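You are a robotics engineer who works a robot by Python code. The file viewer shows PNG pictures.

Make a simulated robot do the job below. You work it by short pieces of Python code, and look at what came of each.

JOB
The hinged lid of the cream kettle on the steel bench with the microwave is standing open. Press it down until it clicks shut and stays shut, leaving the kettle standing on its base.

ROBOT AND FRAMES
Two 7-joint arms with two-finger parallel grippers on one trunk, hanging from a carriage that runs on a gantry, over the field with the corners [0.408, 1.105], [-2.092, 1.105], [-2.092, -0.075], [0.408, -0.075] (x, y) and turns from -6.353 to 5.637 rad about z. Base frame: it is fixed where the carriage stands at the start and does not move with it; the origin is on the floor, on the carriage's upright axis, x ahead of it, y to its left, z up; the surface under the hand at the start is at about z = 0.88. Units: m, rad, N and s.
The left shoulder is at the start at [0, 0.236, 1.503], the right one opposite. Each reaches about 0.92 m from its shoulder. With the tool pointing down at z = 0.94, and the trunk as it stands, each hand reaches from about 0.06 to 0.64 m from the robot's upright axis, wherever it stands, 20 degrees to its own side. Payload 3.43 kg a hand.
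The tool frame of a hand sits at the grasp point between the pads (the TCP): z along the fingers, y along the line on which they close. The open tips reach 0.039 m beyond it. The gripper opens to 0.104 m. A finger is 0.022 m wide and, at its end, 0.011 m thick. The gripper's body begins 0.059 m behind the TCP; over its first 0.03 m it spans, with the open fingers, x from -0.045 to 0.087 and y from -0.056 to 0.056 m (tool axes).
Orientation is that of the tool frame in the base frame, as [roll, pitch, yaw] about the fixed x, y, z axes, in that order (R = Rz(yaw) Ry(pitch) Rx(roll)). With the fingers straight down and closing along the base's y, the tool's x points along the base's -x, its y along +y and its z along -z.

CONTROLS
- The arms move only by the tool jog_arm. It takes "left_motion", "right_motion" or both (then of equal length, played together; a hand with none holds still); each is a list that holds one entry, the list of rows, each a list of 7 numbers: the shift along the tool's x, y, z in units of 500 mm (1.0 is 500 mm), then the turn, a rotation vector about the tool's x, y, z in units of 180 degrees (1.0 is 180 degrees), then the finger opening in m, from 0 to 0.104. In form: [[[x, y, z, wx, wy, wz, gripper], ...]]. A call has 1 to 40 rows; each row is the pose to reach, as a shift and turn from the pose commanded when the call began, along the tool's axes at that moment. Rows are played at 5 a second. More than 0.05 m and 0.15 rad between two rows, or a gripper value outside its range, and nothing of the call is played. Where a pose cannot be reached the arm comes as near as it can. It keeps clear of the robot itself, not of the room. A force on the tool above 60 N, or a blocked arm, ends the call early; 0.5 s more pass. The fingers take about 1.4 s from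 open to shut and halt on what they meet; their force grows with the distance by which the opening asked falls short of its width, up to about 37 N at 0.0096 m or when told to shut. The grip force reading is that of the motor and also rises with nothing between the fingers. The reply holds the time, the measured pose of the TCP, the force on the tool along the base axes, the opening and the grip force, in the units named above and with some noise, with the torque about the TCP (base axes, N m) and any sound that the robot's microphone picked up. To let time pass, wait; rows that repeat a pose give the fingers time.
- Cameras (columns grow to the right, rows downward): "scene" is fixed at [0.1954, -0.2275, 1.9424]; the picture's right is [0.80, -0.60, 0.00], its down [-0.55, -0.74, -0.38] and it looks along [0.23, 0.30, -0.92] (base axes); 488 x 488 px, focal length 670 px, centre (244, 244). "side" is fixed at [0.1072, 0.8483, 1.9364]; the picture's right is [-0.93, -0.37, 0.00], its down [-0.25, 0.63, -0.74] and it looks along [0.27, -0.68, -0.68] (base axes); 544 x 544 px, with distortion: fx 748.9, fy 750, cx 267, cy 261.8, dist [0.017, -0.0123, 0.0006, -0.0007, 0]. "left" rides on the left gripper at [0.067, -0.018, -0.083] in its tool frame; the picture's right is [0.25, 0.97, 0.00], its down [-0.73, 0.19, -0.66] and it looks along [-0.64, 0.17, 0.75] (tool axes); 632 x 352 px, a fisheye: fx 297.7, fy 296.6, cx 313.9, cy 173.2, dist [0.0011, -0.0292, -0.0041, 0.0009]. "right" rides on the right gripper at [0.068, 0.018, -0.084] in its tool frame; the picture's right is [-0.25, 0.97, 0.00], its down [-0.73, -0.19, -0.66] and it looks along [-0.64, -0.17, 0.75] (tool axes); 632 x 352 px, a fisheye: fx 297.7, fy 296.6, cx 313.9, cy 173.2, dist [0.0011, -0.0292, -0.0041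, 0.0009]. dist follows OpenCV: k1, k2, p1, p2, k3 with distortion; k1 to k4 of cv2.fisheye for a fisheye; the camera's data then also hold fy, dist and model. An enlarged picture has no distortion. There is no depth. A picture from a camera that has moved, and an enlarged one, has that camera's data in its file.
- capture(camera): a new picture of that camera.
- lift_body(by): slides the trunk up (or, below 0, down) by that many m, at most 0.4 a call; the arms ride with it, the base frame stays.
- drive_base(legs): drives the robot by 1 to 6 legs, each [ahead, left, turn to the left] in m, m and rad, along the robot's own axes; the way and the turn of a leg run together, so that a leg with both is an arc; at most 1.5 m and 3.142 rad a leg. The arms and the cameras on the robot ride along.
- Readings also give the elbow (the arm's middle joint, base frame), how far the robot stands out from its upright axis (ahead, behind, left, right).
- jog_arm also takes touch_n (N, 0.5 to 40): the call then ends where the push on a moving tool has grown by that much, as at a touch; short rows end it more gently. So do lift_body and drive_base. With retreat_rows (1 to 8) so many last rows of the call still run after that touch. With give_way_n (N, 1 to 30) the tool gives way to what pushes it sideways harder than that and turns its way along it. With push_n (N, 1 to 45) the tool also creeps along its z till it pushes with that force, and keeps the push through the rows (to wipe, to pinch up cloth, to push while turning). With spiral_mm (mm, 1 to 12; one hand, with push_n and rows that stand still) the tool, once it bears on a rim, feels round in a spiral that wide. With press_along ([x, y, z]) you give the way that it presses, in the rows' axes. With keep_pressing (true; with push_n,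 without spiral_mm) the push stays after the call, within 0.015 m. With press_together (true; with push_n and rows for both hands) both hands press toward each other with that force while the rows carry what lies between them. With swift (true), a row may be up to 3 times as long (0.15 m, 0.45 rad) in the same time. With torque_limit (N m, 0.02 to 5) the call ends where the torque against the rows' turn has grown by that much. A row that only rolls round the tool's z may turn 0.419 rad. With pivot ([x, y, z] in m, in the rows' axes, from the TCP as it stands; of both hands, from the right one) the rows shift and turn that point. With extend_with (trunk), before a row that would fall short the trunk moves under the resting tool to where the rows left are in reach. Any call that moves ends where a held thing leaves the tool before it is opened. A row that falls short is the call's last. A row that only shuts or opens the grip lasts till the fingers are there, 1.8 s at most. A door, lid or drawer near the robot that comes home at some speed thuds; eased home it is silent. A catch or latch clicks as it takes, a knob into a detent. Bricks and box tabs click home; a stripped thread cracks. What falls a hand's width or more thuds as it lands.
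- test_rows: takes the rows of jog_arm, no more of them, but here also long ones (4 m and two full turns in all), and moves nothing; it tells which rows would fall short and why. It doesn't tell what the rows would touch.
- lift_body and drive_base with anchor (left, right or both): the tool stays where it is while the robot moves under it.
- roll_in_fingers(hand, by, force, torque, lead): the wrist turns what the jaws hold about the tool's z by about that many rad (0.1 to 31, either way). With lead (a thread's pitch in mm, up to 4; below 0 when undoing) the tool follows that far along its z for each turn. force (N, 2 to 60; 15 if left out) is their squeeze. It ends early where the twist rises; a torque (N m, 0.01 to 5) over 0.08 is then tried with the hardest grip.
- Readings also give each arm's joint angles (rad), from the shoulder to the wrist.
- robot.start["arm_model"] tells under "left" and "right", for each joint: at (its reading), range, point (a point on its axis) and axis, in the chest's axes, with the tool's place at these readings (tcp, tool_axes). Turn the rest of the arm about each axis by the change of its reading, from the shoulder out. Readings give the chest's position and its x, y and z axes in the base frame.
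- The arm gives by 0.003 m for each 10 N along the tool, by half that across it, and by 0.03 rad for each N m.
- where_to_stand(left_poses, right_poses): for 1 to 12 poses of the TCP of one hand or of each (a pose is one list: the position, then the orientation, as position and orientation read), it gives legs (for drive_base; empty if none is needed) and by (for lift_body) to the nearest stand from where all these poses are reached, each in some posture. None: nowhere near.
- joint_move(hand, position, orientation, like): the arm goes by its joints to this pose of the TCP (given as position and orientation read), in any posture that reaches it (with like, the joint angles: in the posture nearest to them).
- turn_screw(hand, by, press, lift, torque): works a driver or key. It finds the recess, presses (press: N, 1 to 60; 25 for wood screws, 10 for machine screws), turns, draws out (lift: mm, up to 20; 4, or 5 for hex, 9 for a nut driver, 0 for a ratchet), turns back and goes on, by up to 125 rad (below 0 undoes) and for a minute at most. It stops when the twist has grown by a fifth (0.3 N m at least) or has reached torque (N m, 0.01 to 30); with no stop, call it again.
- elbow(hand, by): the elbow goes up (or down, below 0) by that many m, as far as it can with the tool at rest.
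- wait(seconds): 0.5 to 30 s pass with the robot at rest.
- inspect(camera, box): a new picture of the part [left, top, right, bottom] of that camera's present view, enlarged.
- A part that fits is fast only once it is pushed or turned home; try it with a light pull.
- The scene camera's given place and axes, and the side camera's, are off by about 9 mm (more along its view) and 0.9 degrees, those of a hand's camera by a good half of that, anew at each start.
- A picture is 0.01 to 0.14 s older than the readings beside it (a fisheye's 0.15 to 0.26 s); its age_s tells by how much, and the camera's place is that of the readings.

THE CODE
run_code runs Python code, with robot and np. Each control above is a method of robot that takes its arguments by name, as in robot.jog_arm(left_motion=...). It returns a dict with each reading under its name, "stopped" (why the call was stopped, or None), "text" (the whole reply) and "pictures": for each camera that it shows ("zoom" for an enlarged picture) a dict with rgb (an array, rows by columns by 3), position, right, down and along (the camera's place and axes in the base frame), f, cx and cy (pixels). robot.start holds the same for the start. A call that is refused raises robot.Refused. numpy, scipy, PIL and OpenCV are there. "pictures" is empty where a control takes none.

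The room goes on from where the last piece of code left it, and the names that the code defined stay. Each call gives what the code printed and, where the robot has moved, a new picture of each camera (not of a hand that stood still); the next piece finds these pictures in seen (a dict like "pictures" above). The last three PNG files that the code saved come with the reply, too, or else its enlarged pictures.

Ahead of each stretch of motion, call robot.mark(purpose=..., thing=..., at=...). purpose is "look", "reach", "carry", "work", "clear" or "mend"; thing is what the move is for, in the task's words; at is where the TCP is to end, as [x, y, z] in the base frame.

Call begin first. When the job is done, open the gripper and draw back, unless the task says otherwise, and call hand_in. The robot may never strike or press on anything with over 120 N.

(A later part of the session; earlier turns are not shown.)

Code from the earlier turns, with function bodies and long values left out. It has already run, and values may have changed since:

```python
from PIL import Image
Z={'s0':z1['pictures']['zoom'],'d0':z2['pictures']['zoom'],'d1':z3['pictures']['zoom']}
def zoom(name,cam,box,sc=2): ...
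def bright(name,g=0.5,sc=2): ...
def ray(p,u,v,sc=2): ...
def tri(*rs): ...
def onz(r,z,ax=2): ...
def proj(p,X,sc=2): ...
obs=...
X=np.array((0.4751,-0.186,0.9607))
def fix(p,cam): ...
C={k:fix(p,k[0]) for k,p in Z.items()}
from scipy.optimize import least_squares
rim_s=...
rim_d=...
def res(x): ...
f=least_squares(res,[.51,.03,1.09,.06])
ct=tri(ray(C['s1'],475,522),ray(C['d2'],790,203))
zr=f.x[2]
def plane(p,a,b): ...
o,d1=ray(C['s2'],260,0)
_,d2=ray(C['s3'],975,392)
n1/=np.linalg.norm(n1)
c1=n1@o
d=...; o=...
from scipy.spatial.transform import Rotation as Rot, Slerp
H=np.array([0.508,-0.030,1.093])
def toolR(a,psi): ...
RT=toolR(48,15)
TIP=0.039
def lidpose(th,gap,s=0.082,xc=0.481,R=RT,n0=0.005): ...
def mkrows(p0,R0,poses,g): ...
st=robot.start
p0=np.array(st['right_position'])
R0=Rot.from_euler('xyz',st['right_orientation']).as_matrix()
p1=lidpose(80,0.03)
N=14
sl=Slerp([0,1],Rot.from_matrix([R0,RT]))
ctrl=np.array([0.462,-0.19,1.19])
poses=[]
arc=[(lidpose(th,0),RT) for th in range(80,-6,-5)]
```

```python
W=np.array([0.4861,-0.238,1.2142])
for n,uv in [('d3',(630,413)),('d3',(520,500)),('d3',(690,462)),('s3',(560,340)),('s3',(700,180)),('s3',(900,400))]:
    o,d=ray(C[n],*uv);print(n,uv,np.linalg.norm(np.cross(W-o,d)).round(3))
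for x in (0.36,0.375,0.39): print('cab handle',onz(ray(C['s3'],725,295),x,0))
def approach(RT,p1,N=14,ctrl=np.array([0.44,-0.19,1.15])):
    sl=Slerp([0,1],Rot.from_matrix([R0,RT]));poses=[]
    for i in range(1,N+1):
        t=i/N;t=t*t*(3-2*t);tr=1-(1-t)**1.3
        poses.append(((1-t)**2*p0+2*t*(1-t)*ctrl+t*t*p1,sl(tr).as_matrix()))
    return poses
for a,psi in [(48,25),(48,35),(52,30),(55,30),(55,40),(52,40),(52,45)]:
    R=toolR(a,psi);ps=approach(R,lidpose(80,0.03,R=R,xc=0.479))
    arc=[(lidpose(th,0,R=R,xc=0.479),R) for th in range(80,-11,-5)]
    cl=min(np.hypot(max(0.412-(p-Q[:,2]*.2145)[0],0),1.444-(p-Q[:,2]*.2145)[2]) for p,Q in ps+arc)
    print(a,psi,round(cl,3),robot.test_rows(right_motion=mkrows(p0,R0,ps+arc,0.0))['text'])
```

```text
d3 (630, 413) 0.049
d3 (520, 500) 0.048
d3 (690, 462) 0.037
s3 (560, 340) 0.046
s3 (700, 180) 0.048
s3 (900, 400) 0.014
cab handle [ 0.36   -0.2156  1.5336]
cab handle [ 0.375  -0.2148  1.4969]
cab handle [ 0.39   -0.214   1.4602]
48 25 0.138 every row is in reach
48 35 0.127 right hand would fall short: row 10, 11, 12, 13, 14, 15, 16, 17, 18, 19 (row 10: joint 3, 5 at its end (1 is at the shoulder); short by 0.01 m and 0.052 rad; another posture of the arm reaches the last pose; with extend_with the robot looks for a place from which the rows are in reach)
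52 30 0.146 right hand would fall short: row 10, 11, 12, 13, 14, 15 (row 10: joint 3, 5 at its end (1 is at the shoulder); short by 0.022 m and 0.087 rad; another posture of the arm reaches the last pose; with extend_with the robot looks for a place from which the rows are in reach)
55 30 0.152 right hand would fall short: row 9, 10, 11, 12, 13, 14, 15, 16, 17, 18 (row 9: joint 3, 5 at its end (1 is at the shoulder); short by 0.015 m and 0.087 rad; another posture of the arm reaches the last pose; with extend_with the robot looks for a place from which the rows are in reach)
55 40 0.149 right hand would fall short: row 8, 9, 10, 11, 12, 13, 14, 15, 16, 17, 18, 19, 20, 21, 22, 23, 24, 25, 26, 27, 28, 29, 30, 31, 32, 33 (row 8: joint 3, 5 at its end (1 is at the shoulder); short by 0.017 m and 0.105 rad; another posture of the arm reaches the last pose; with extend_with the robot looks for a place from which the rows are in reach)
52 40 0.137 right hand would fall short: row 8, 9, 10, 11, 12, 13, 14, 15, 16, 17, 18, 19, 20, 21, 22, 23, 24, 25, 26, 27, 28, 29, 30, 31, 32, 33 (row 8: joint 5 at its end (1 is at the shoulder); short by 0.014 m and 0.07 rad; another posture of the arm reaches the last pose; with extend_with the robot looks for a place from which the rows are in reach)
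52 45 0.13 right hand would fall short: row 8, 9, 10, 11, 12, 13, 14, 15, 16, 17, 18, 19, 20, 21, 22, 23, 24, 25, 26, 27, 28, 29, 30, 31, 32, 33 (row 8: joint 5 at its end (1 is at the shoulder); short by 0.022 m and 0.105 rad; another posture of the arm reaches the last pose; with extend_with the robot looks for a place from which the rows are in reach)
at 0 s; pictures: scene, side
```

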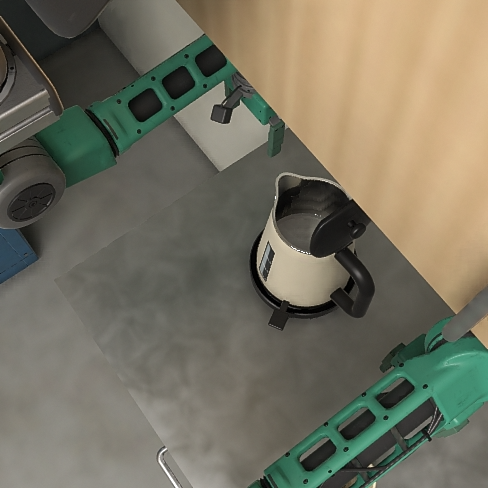

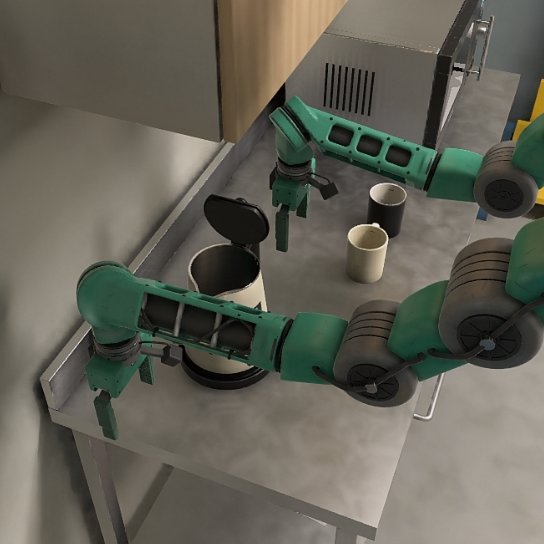

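```python
RT=toolR(46,26);XC=0.479
p1=lidpose(80,0.03,R=RT,xc=XC-0.002,s=0.08)
ps=approach(RT,p1,N=13,ctrl=np.array([0.455,-0.19,1.15]))
arc=[(lidpose(th,0,R=RT,xc=XC,s=0.08),RT) for th in range(80,-11,-5)]
cl=min(np.hypot(max(0.412-(p-Q[:,2]*.2145)[0],0),1.444-(p-Q[:,2]*.2145)[2]) for p,Q in ps+arc)
t=robot.test_rows(right_motion=mkrows(p0,R0,ps+arc,0.0))['text'];print(cl,t)
if 'every row' in t and cl>0.11:
    robot.mark(purpose='reach',thing='hinged lid of the cream kettle',at=[float(v) for v in p1])
    r=robot.jog_arm(right_motion=mkrows(p0,R0,ps,0.0));print(r['text']);print(p1,Rot.from_matrix(RT).as_euler('xyz'))
    zoom('s5','scene',[265,170,405,310]); bright('s5',.6)
    zoom('d7','side',[178,140,328,290]); bright('d7',.6)
```

```text
0.12959870208743043 every row is in reach
time_s: 3.0
left_position: [0.5732, 0.2599, 1.0]
left_orientation: [-3.141, -0.002, -3.141]
left_force: [-0.1, -0.1, -0.4]
left_moment: [-0.03, 0.02, 0.04]
left_width: 0.1041
left_finger_force: 0.0
left_joint angles: [0.044, 0.565, -0.075, 1.107, 2.506, 1.95, 2.463]
left_elbow: [0.1981, 0.244, 1.2413]
right_position: [0.4527, -0.0761, 1.2076]
right_orientation: [-3.139, 0.8, -2.684]
right_force: [0.5, -0.2, 0.0]
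right_moment: [-0.01, 0.02, -0.02]
right_width: 0.0
right_finger_force: 36.4
right_joint angles: [-0.29, -0.265, 0.236, 2.173, 2.78, 1.614, 2.517]
right_elbow: [-0.0074, -0.2396, 1.1838]
right joints allow a turn about the tool's z of: [0.349, -5.411]
trunk travel left (down, up): [-0.517, 0.123]
robot x, y, heading: [0.0009, -0.0008, 0.001]
stands out: [0.635, 0.117, 0.327, 0.324]
chest position: [-0.0012, -0.0, 1.5029]
chest axes: [[1.0, 0.0, 0.0], [0.0, 1.0, 0.0], [0.0, 0.0, 1.0]]
[ 0.45178501 -0.07435874  1.20697895] [-3.14159265  0.80285146 -2.68780705]
at 3 s; pictures: scene, right, side, s5.png, d7.png
```

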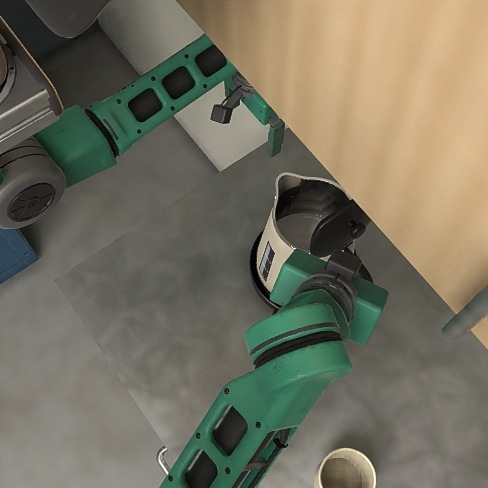

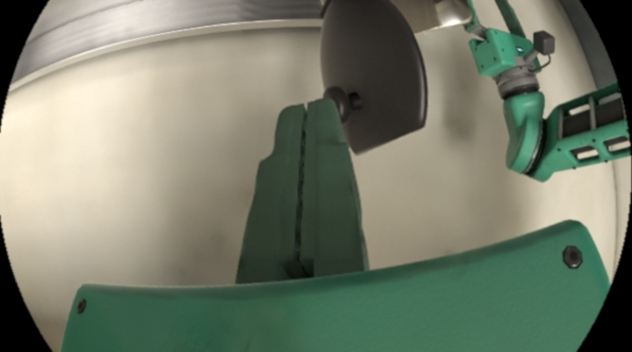

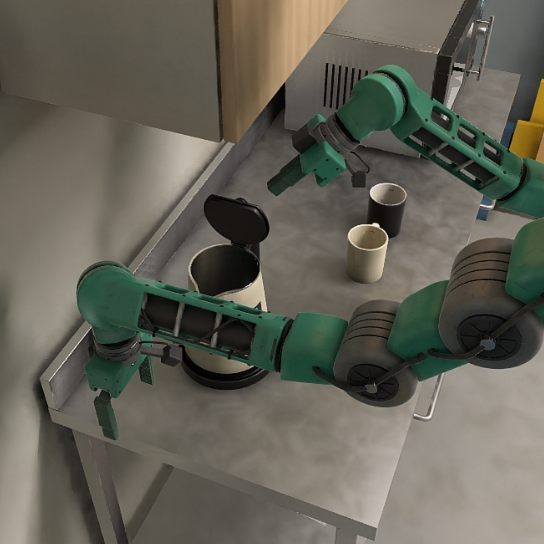

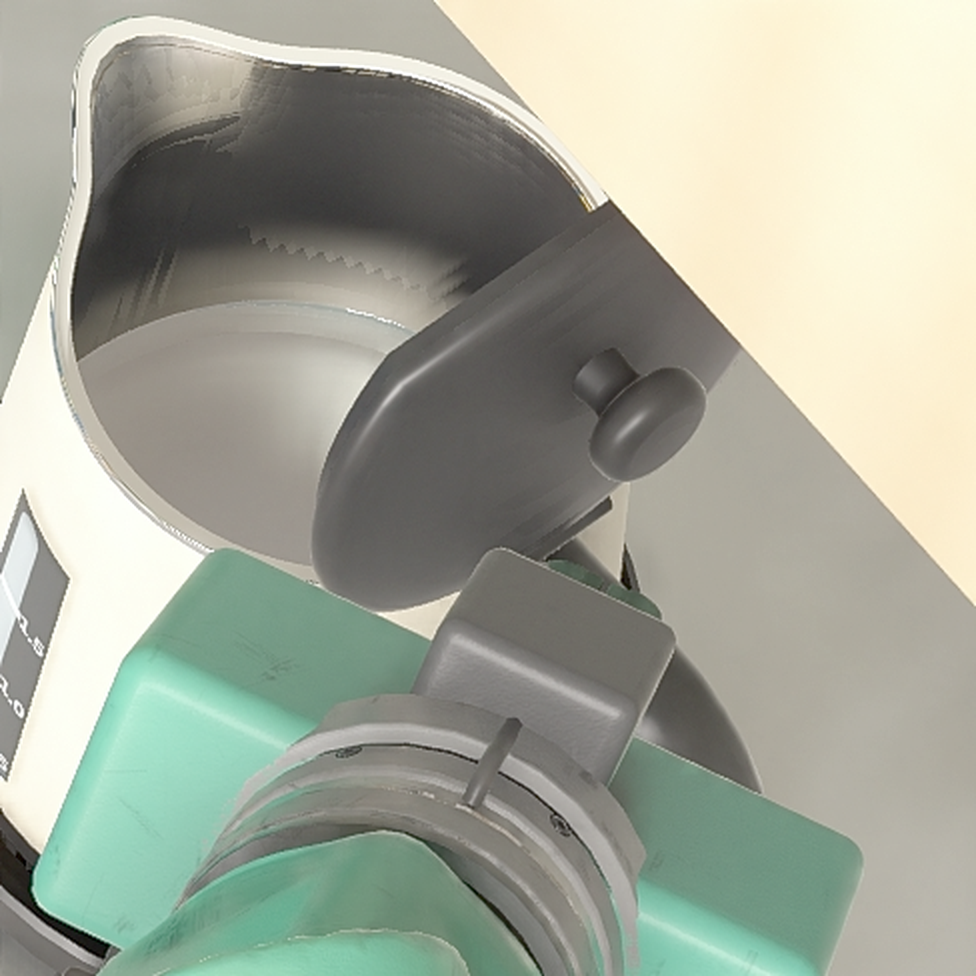

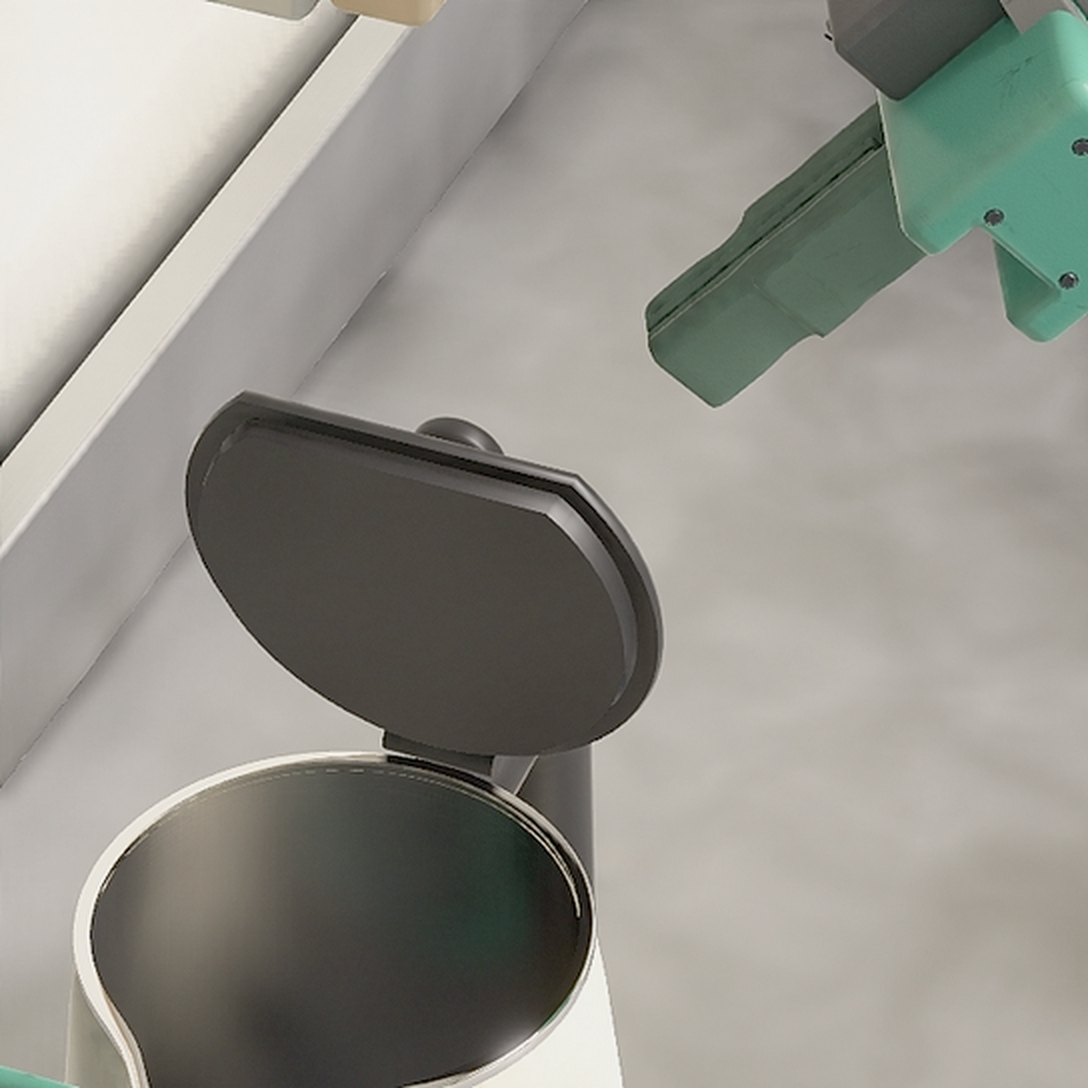

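```python
from PIL import ImageDraw
zoom('r1','right',[250,0,470,170]); bright('r1',.6)
C.update({k:fix(Z[k],k[0]) for k in ('s5','d7')});C['r1']=Z['r1']
pc=np.array(r['right_position']);Rc=Rot.from_euler('xyz',r['right_orientation']).as_matrix()
pts=[pc+Rc@np.array([sx*.011,sy*.011,.039]) for sx in(-1,1) for sy in (-1,1)]
pl=[(0.5075,-0.0412,1.1722),(0.4681,-0.0154,1.1967),(0.5475,-0.015,1.1967),(0.508,-0.0278,1.1672),H]
for n in ('s5','d7','r1'):
    im=Image.open(n+'.png');D=ImageDraw.Draw(im)
    for c,P in (('red',pts),('yellow',pl)):
        for X in P:
            u,v=proj(C[n],X);D.ellipse([u-4,v-4,u+4,v+4],fill=c)
    im.save(n+'o.png')
```

```text
at 3 s; pictures: s5o.png, d7o.png, r1o.png
```

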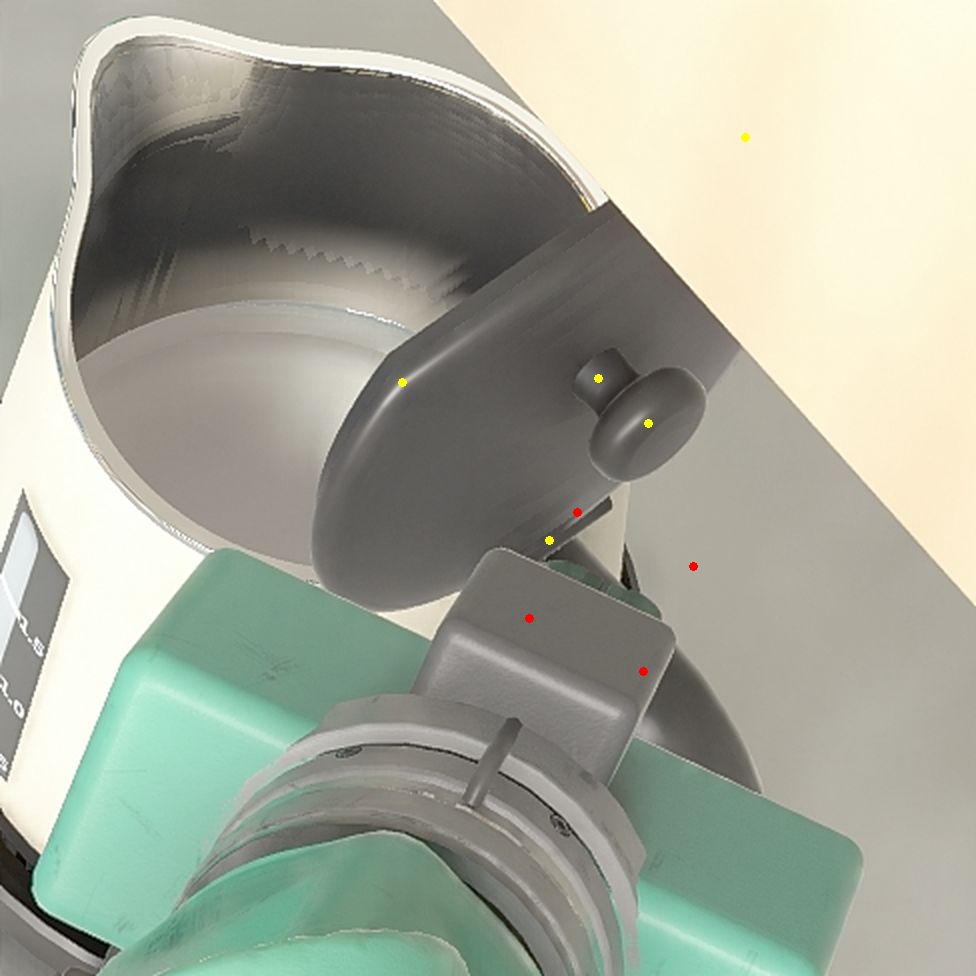

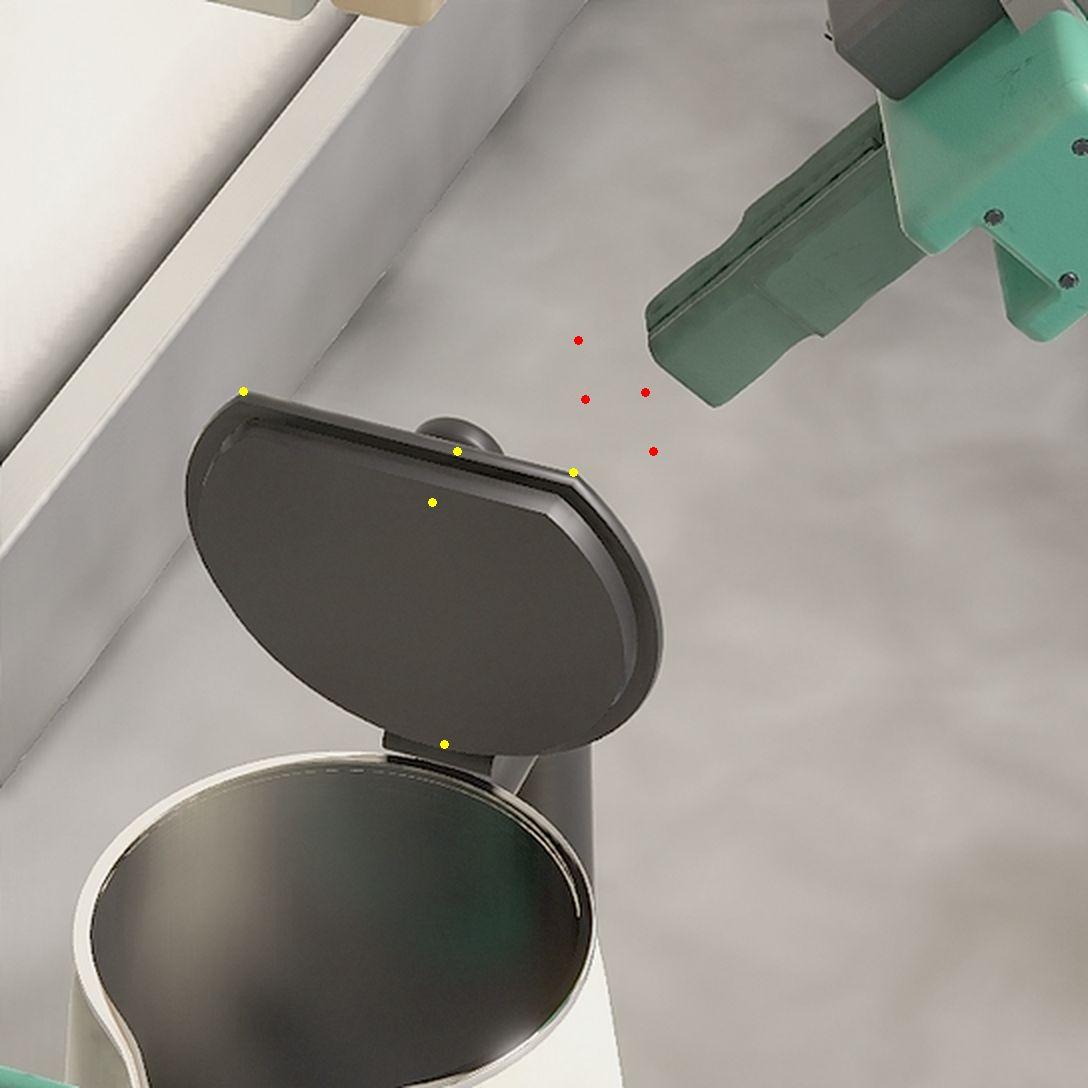

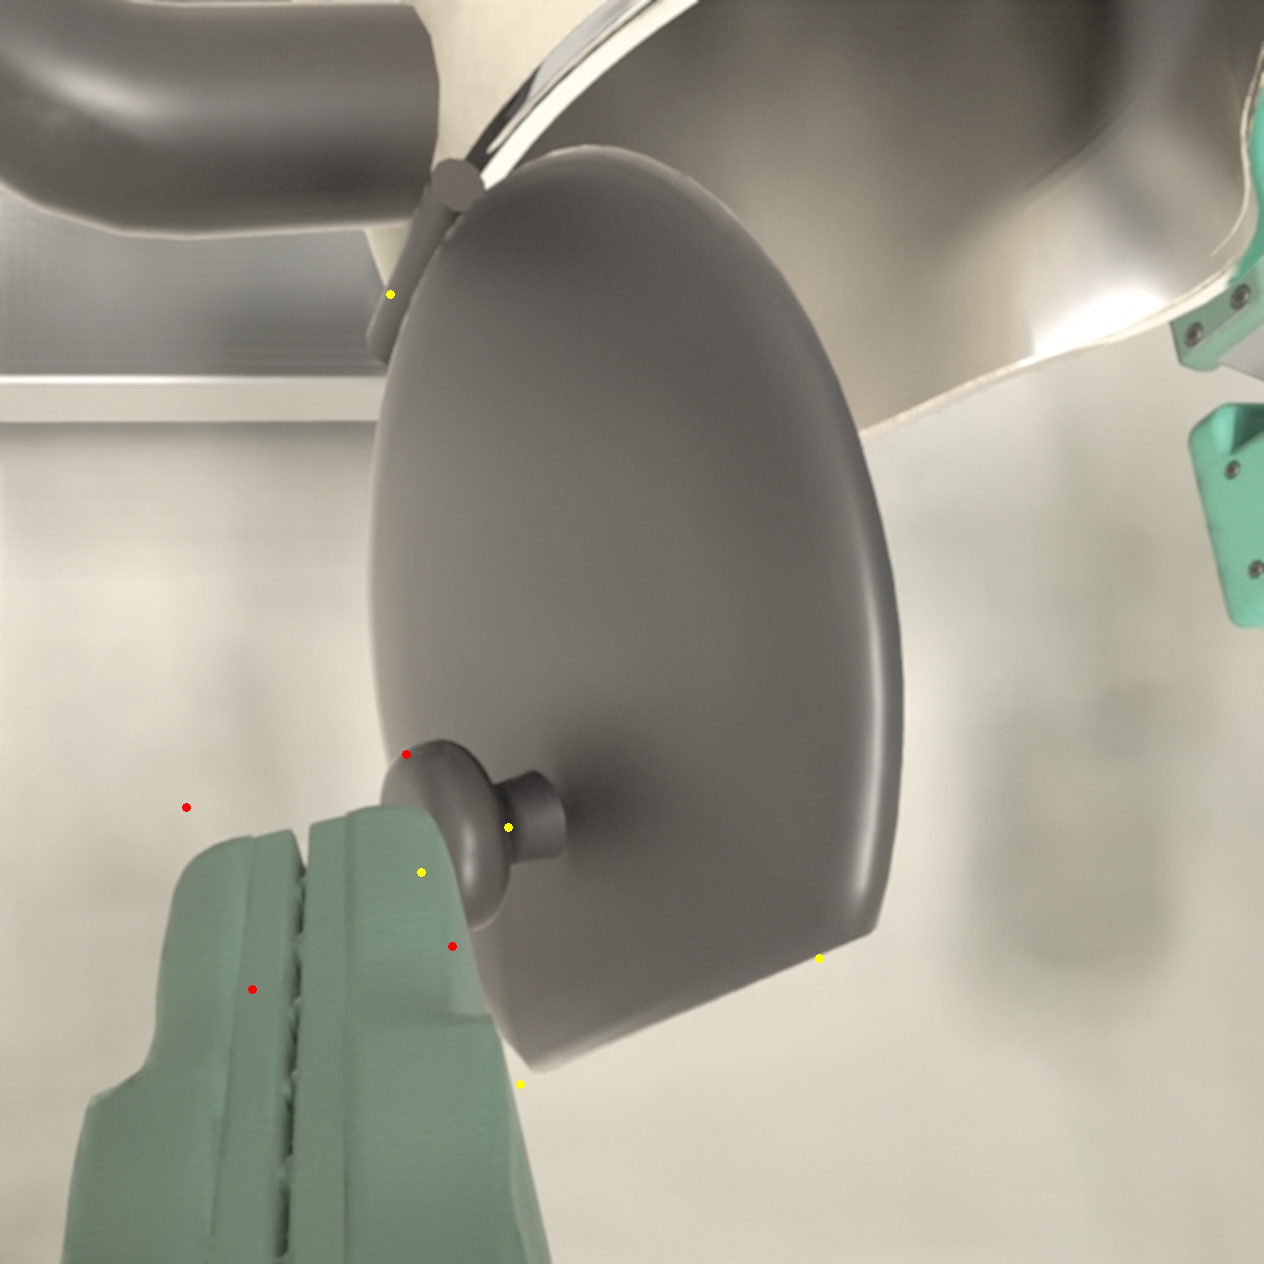

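```python
for T in (0.018,0.020,0.022,0.024,0.026):
    P=lambda sx,sy: pc+Rc@np.array([sx*.011,sy*.011,T])
    print(T,'d7',proj(C['d7'],P(1,1)).round(),proj(C['d7'],P(-1,1)).round(),proj(C['d7'],P(-1,0)).round(),'r1',proj(C['r1'],P(1,0)).round(),'s5',proj(C['s5'],P(-1,0)).round())
print('obs d7 (716,407) (652,358) (647,332) r1 (302,826) s5 (612,577)')
print('hinge end',tri(ray(C['s1'],572,752),ray(C['d2'],673,600),ray(C['r1'],457,184)))
print('corner',tri(ray(C['s1'],465,508),ray(C['d2'],785,212),ray(C['r1'],872,930)))
print('knob',tri(ray(C['s1'],757,575),ray(C['d2'],625,172),ray(C['r1'],448,837)))
print('knob base',tri(ray(C['s1'],696,521),ray(C['r1'],540,814)))
```

```text
0.018 d7 [720. 398.] [652. 345.] [648. 315.] r1 [288. 893.] s5 [613. 580.]
0.02 d7 [713. 403.] [646. 350.] [642. 320.] r1 [289. 881.] s5 [615. 576.]
0.022 d7 [707. 408.] [639. 355.] [636. 326.] r1 [290. 870.] s5 [617. 572.]
0.024 d7 [701. 413.] [633. 360.] [629. 331.] r1 [290. 858.] s5 [619. 568.]
0.026 d7 [694. 418.] [626. 366.] [623. 336.] r1 [291. 847.] s5 [621. 564.]
obs d7 (716,407) (652,358) (647,332) r1 (302,826) s5 (612,577)
hinge end (array([ 0.4938, -0.0273,  1.0914]), [0.0012, 0.0014, 0.0024])
corner (array([ 0.4673, -0.0118,  1.1961]), [0.0024, 0.0012, 0.0025])
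knob (array([ 0.507 , -0.0399,  1.1705]), [0.0015, 0.0022, 0.0034])
knob base (array([ 0.5076, -0.0254,  1.1661]), [0.0019, 0.0019])
at 3 s; pictures: none, as the robot has not moved
```

```python
TIP=0.021;H=np.array([0.508,-0.028,1.0915]);XC=0.478
LP=lambda th,gap=0: lidpose(th,gap,s=0.08,xc=XC,R=Rc,n0=0.008)
a0=LP(80)
ps=[(pc+(a0-pc)*k,Rc) for k in (0.33,0.67,1.0)]+[(LP(th),Rc) for th in np.arange(73,9,-7)]
rows=mkrows(pc,Rc,ps,0.0)
t=robot.test_rows(right_motion=mkrows(pc,Rc,ps+[(LP(0),Rc),(LP(0,-0.015),Rc)],0.0))['text'];print(t)
if 'every row' in t:
    robot.mark(purpose='work',thing='hinged lid of the cream kettle',at=[float(v) for v in LP(0)])
    r=robot.jog_arm(right_motion=rows,touch_n=4.5);print(r['text']);print(ps[-1][0])
    zoom('d8','side',[170,190,310,330]); bright('d8',.6)
    zoom('r2','right',[200,0,460,190]); bright('r2',.6,1)
```

```text
every row is in reach
time_s: 9.3
left_position: [0.5732, 0.2599, 1.0]
left_orientation: [-3.141, -0.002, -3.141]
left_force: [-0.3, -0.4, 0.5]
left_moment: [0.03, 0.0, 0.02]
left_width: 0.1041
left_finger_force: 0.1
left_joint angles: [0.044, 0.565, -0.075, 1.107, 2.506, 1.95, 2.463]
left_elbow: [0.1981, 0.244, 1.2413]
right_position: [0.4645, 0.043, 1.1373]
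right_orientation: [-3.139, 0.8, -2.684]
right_force: [-0.2, -0.5, -0.5]
right_moment: [-0.01, -0.01, 0.03]
right_width: 0.0
right_finger_force: 35.7
right_joint angles: [-0.574, -0.115, 0.152, 1.913, 2.66, 1.363, 2.876]
right_elbow: [0.0228, -0.224, 1.1831]
right joints allow a turn about the tool's z of: [0.0, -5.76]
trunk travel left (down, up): [-0.517, 0.123]
robot x, y, heading: [0.0009, -0.0008, 0.001]
stands out: [0.635, 0.098, 0.327, 0.334]
chest position: [-0.0012, -0.0, 1.5029]
chest axes: [[1.0, 0.0, 0.0], [0.0, 1.0, 0.0], [0.0, 0.0, 1.0]]
heard: click
[0.46446137 0.0412404  1.13668347]
at 9 s; pictures: scene, right, side, d8.png, r2.png
```

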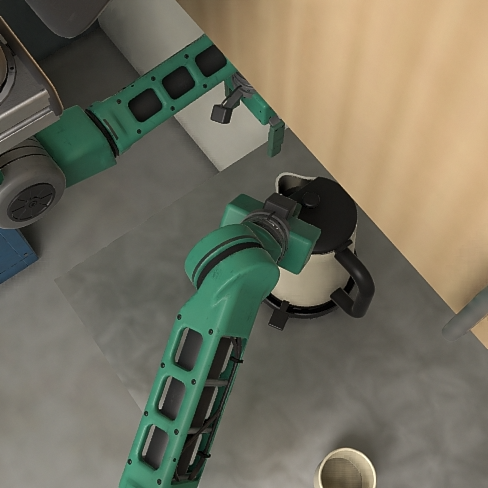

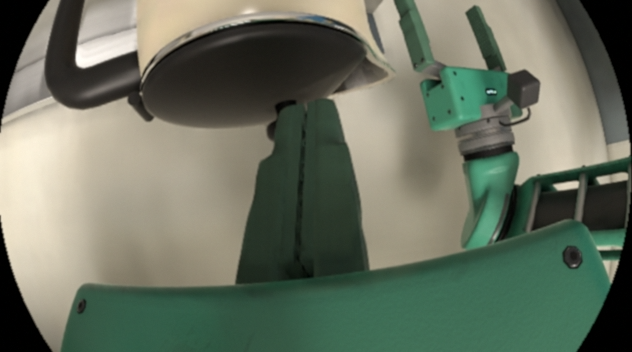

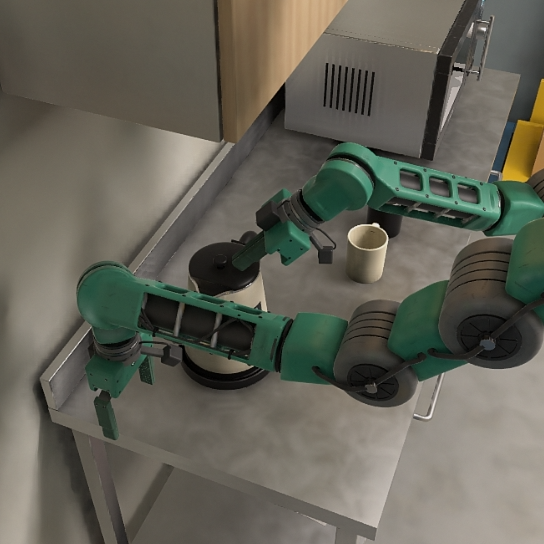

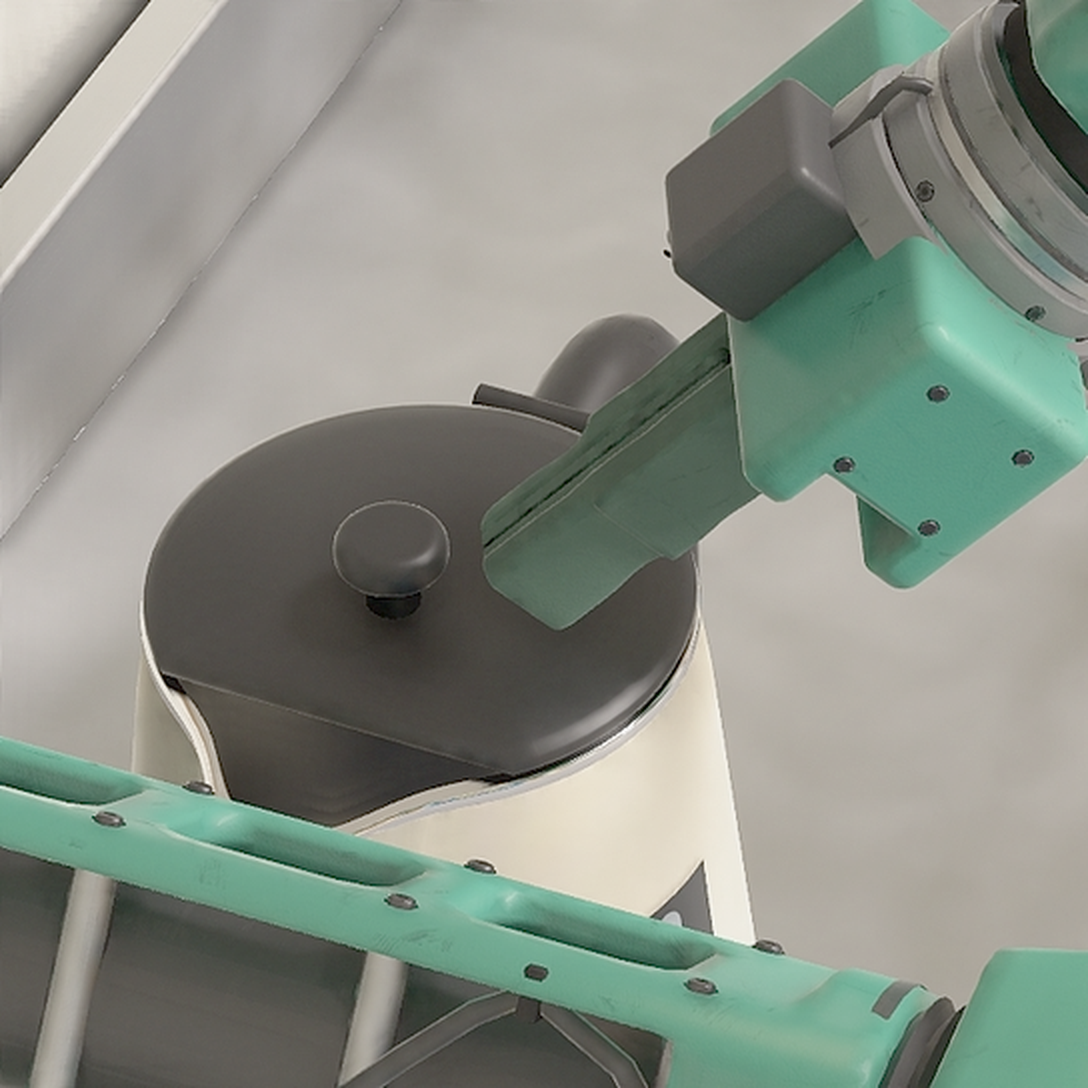

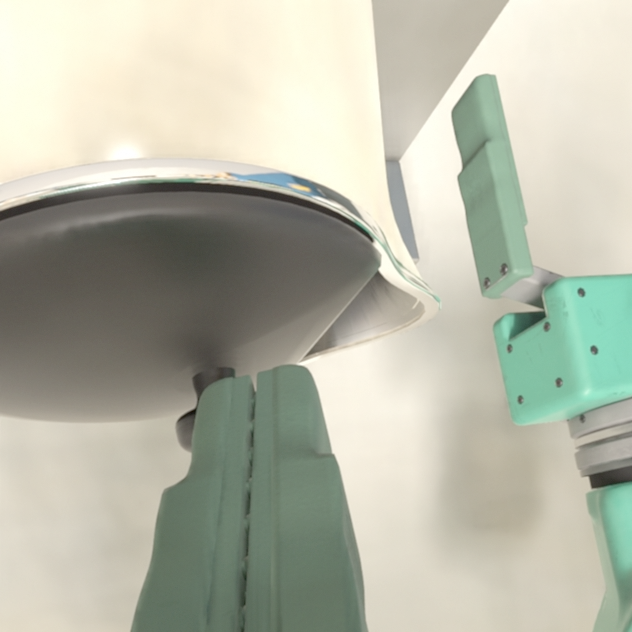

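```python
zoom('s6','scene',[265,160,385,280]); bright('s6',.5)
zoom('r3','right',[115,0,405,150]); bright('r3',.6,2)
zoom('d9','side',[178,220,278,320]); bright('d9',.5)
C.update({k:fix(Z[k],k[0]) for k in ('s6','d8','d9')});C['r3']=Z['r3'];C['r2']=Z['r2']
print('knob',onz(ray(C['d8'],391,549),0.5075,0),'far corner',onz(ray(C['d8'],160,670),0.5475,0))
```

```text
knob [0.5075 0.0473 1.1173] far corner [0.5475 0.078  1.0955]
at 9 s; pictures: s6.png, r3.png, d9.png
```

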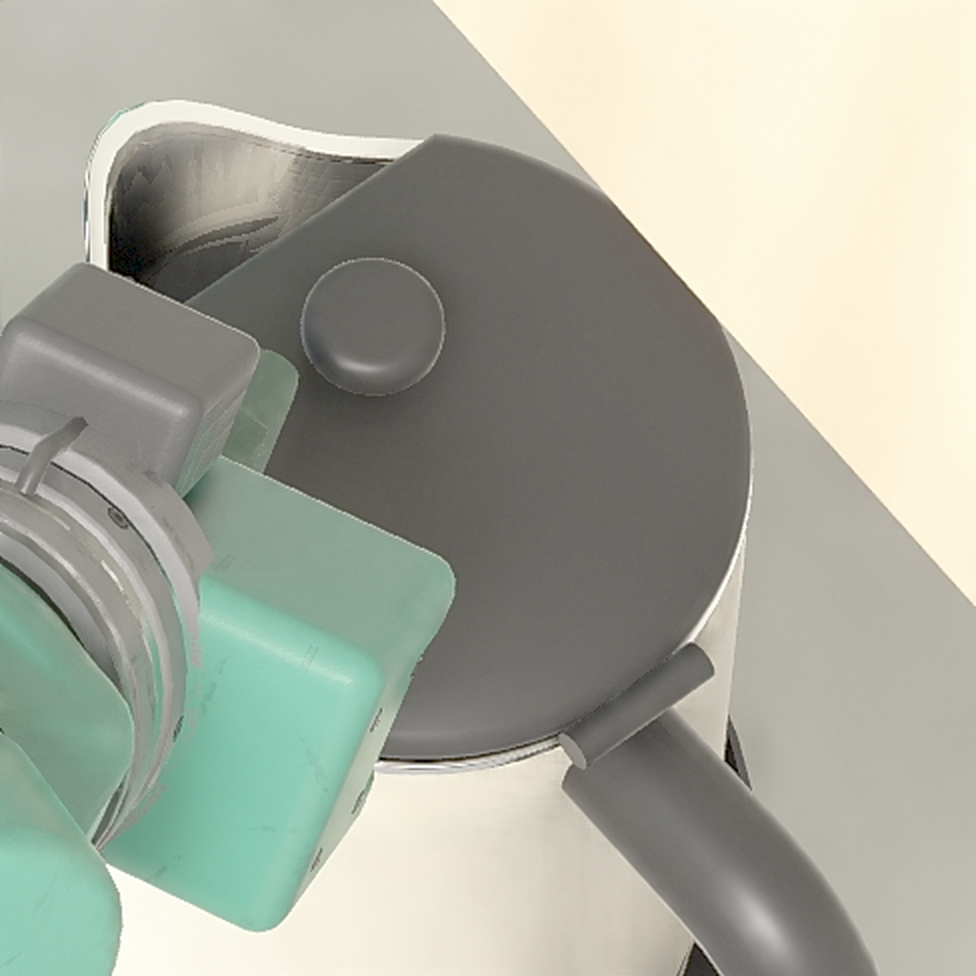

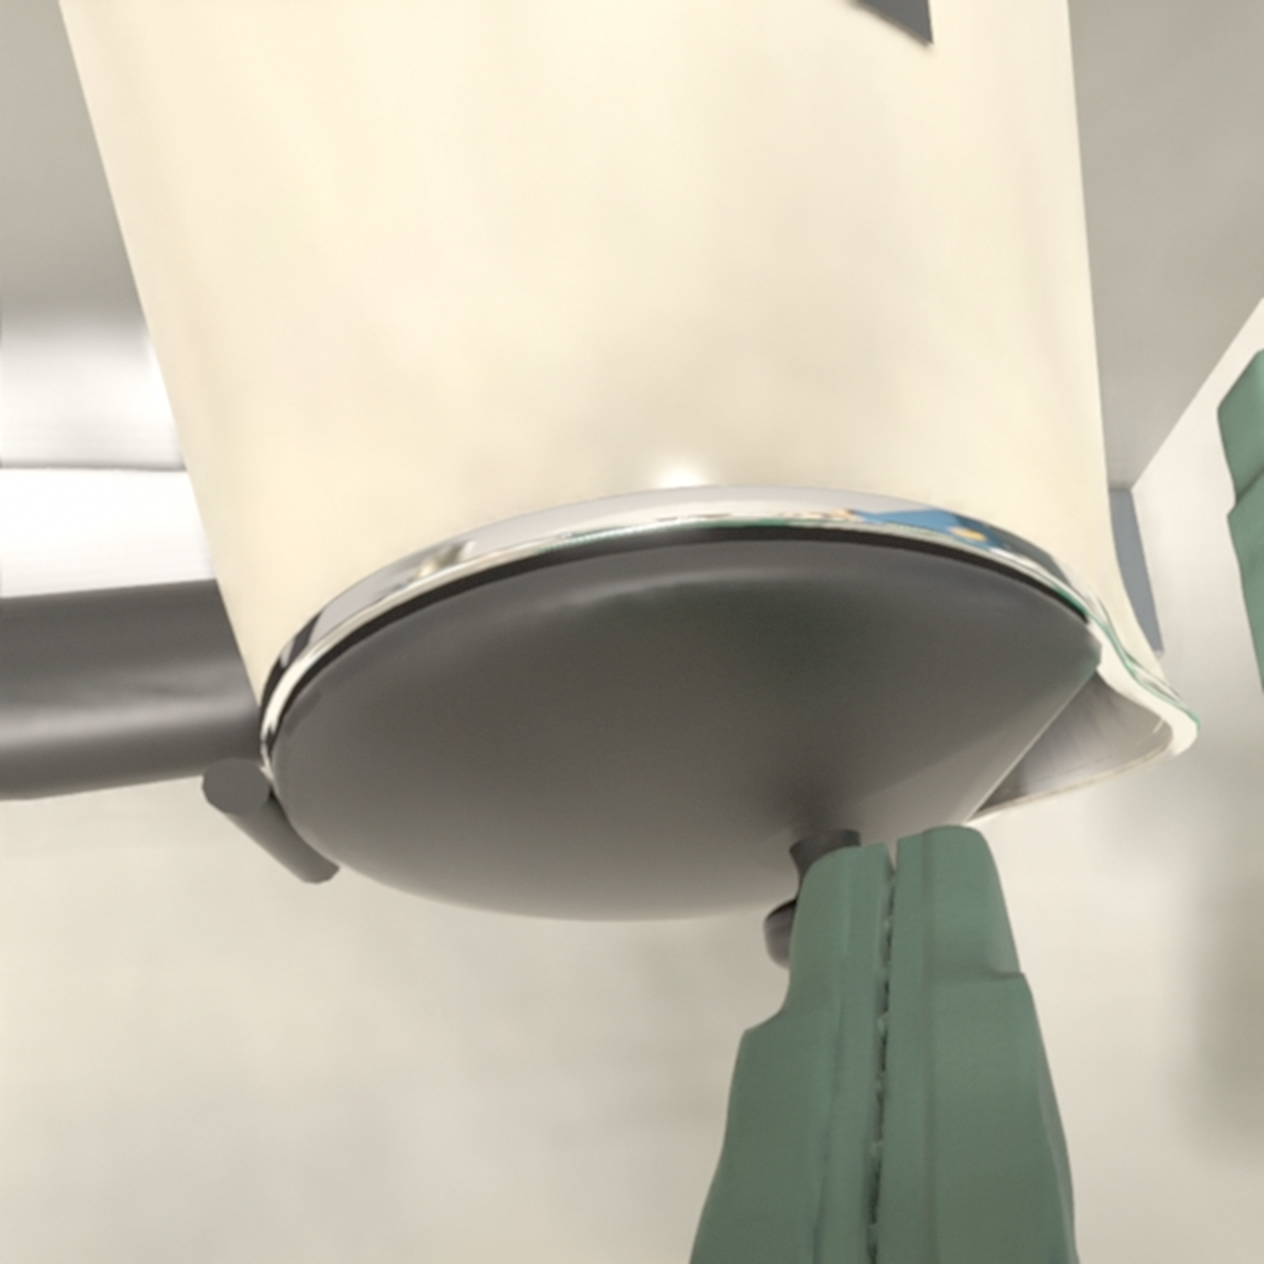

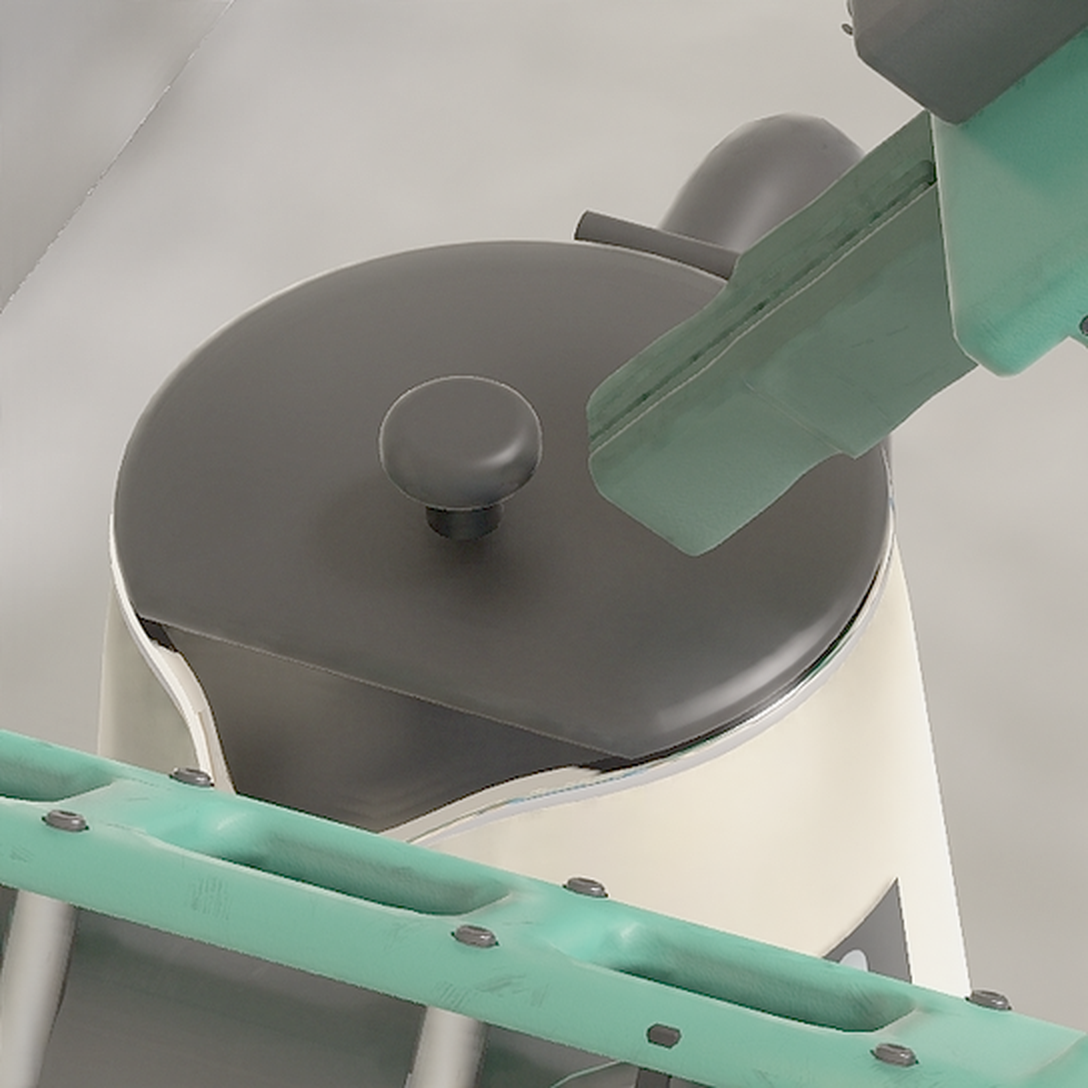

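```python
pc=np.array(r['right_position']);Rc=Rot.from_euler('xyz',r['right_orientation']).as_matrix()
ps=[(pc+np.array([0,0.001,-d]),Rc) for d in (0.005,0.010,0.013,0.015,0.017,0.0185,0.020,0.0215,0.023)]
robot.mark(purpose='work',thing='hinged lid of the cream kettle',at=[float(v) for v in pc+np.array([0,0.001,-0.018])])
r=robot.jog_arm(right_motion=mkrows(pc,Rc,ps,0.0),touch_n=7);print(r['text'])
zoom('d10','side',[178,220,278,320]); bright('d10',.5)
```

```text
time_s: 11.4
left_position: [0.5733, 0.2599, 1.0]
left_orientation: [-3.141, -0.002, -3.141]
left_force: [-0.1, 0.1, 0.2]
left_moment: [0.02, -0.05, 0.0]
left_width: 0.1041
left_finger_force: 0.0
left_joint angles: [0.044, 0.565, -0.075, 1.108, 2.506, 1.95, 2.463]
left_elbow: [0.1981, 0.244, 1.2413]
right_position: [0.465, 0.0431, 1.122]
right_orientation: [-3.135, 0.804, -2.684]
right_force: [-1.0, -0.5, 1.7]
right_moment: [0.0, -0.02, -0.01]
right_width: 0.0
right_finger_force: 35.8
right_joint angles: [-0.576, -0.122, 0.134, 1.894, 2.676, 1.306, 2.902]
right_elbow: [0.0161, -0.223, 1.1819]
right joints allow a turn about the tool's z of: [0.0, -5.934]
trunk travel left (down, up): [-0.517, 0.123]
robot x, y, heading: [0.0009, -0.0008, 0.001]
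stands out: [0.635, 0.098, 0.327, 0.334]
chest position: [-0.0012, -0.0, 1.5028]
chest axes: [[1.0, 0.0, 0.0], [0.0, 1.0, 0.0], [0.0, 0.0, 1.0]]
stopped in row 8 (right hand): the force on the tool changed by as much as was asked; the commanded pose now lies on the row's line, as far along as the tool got
at 11 s; pictures: scene, right, side, d10.png
```

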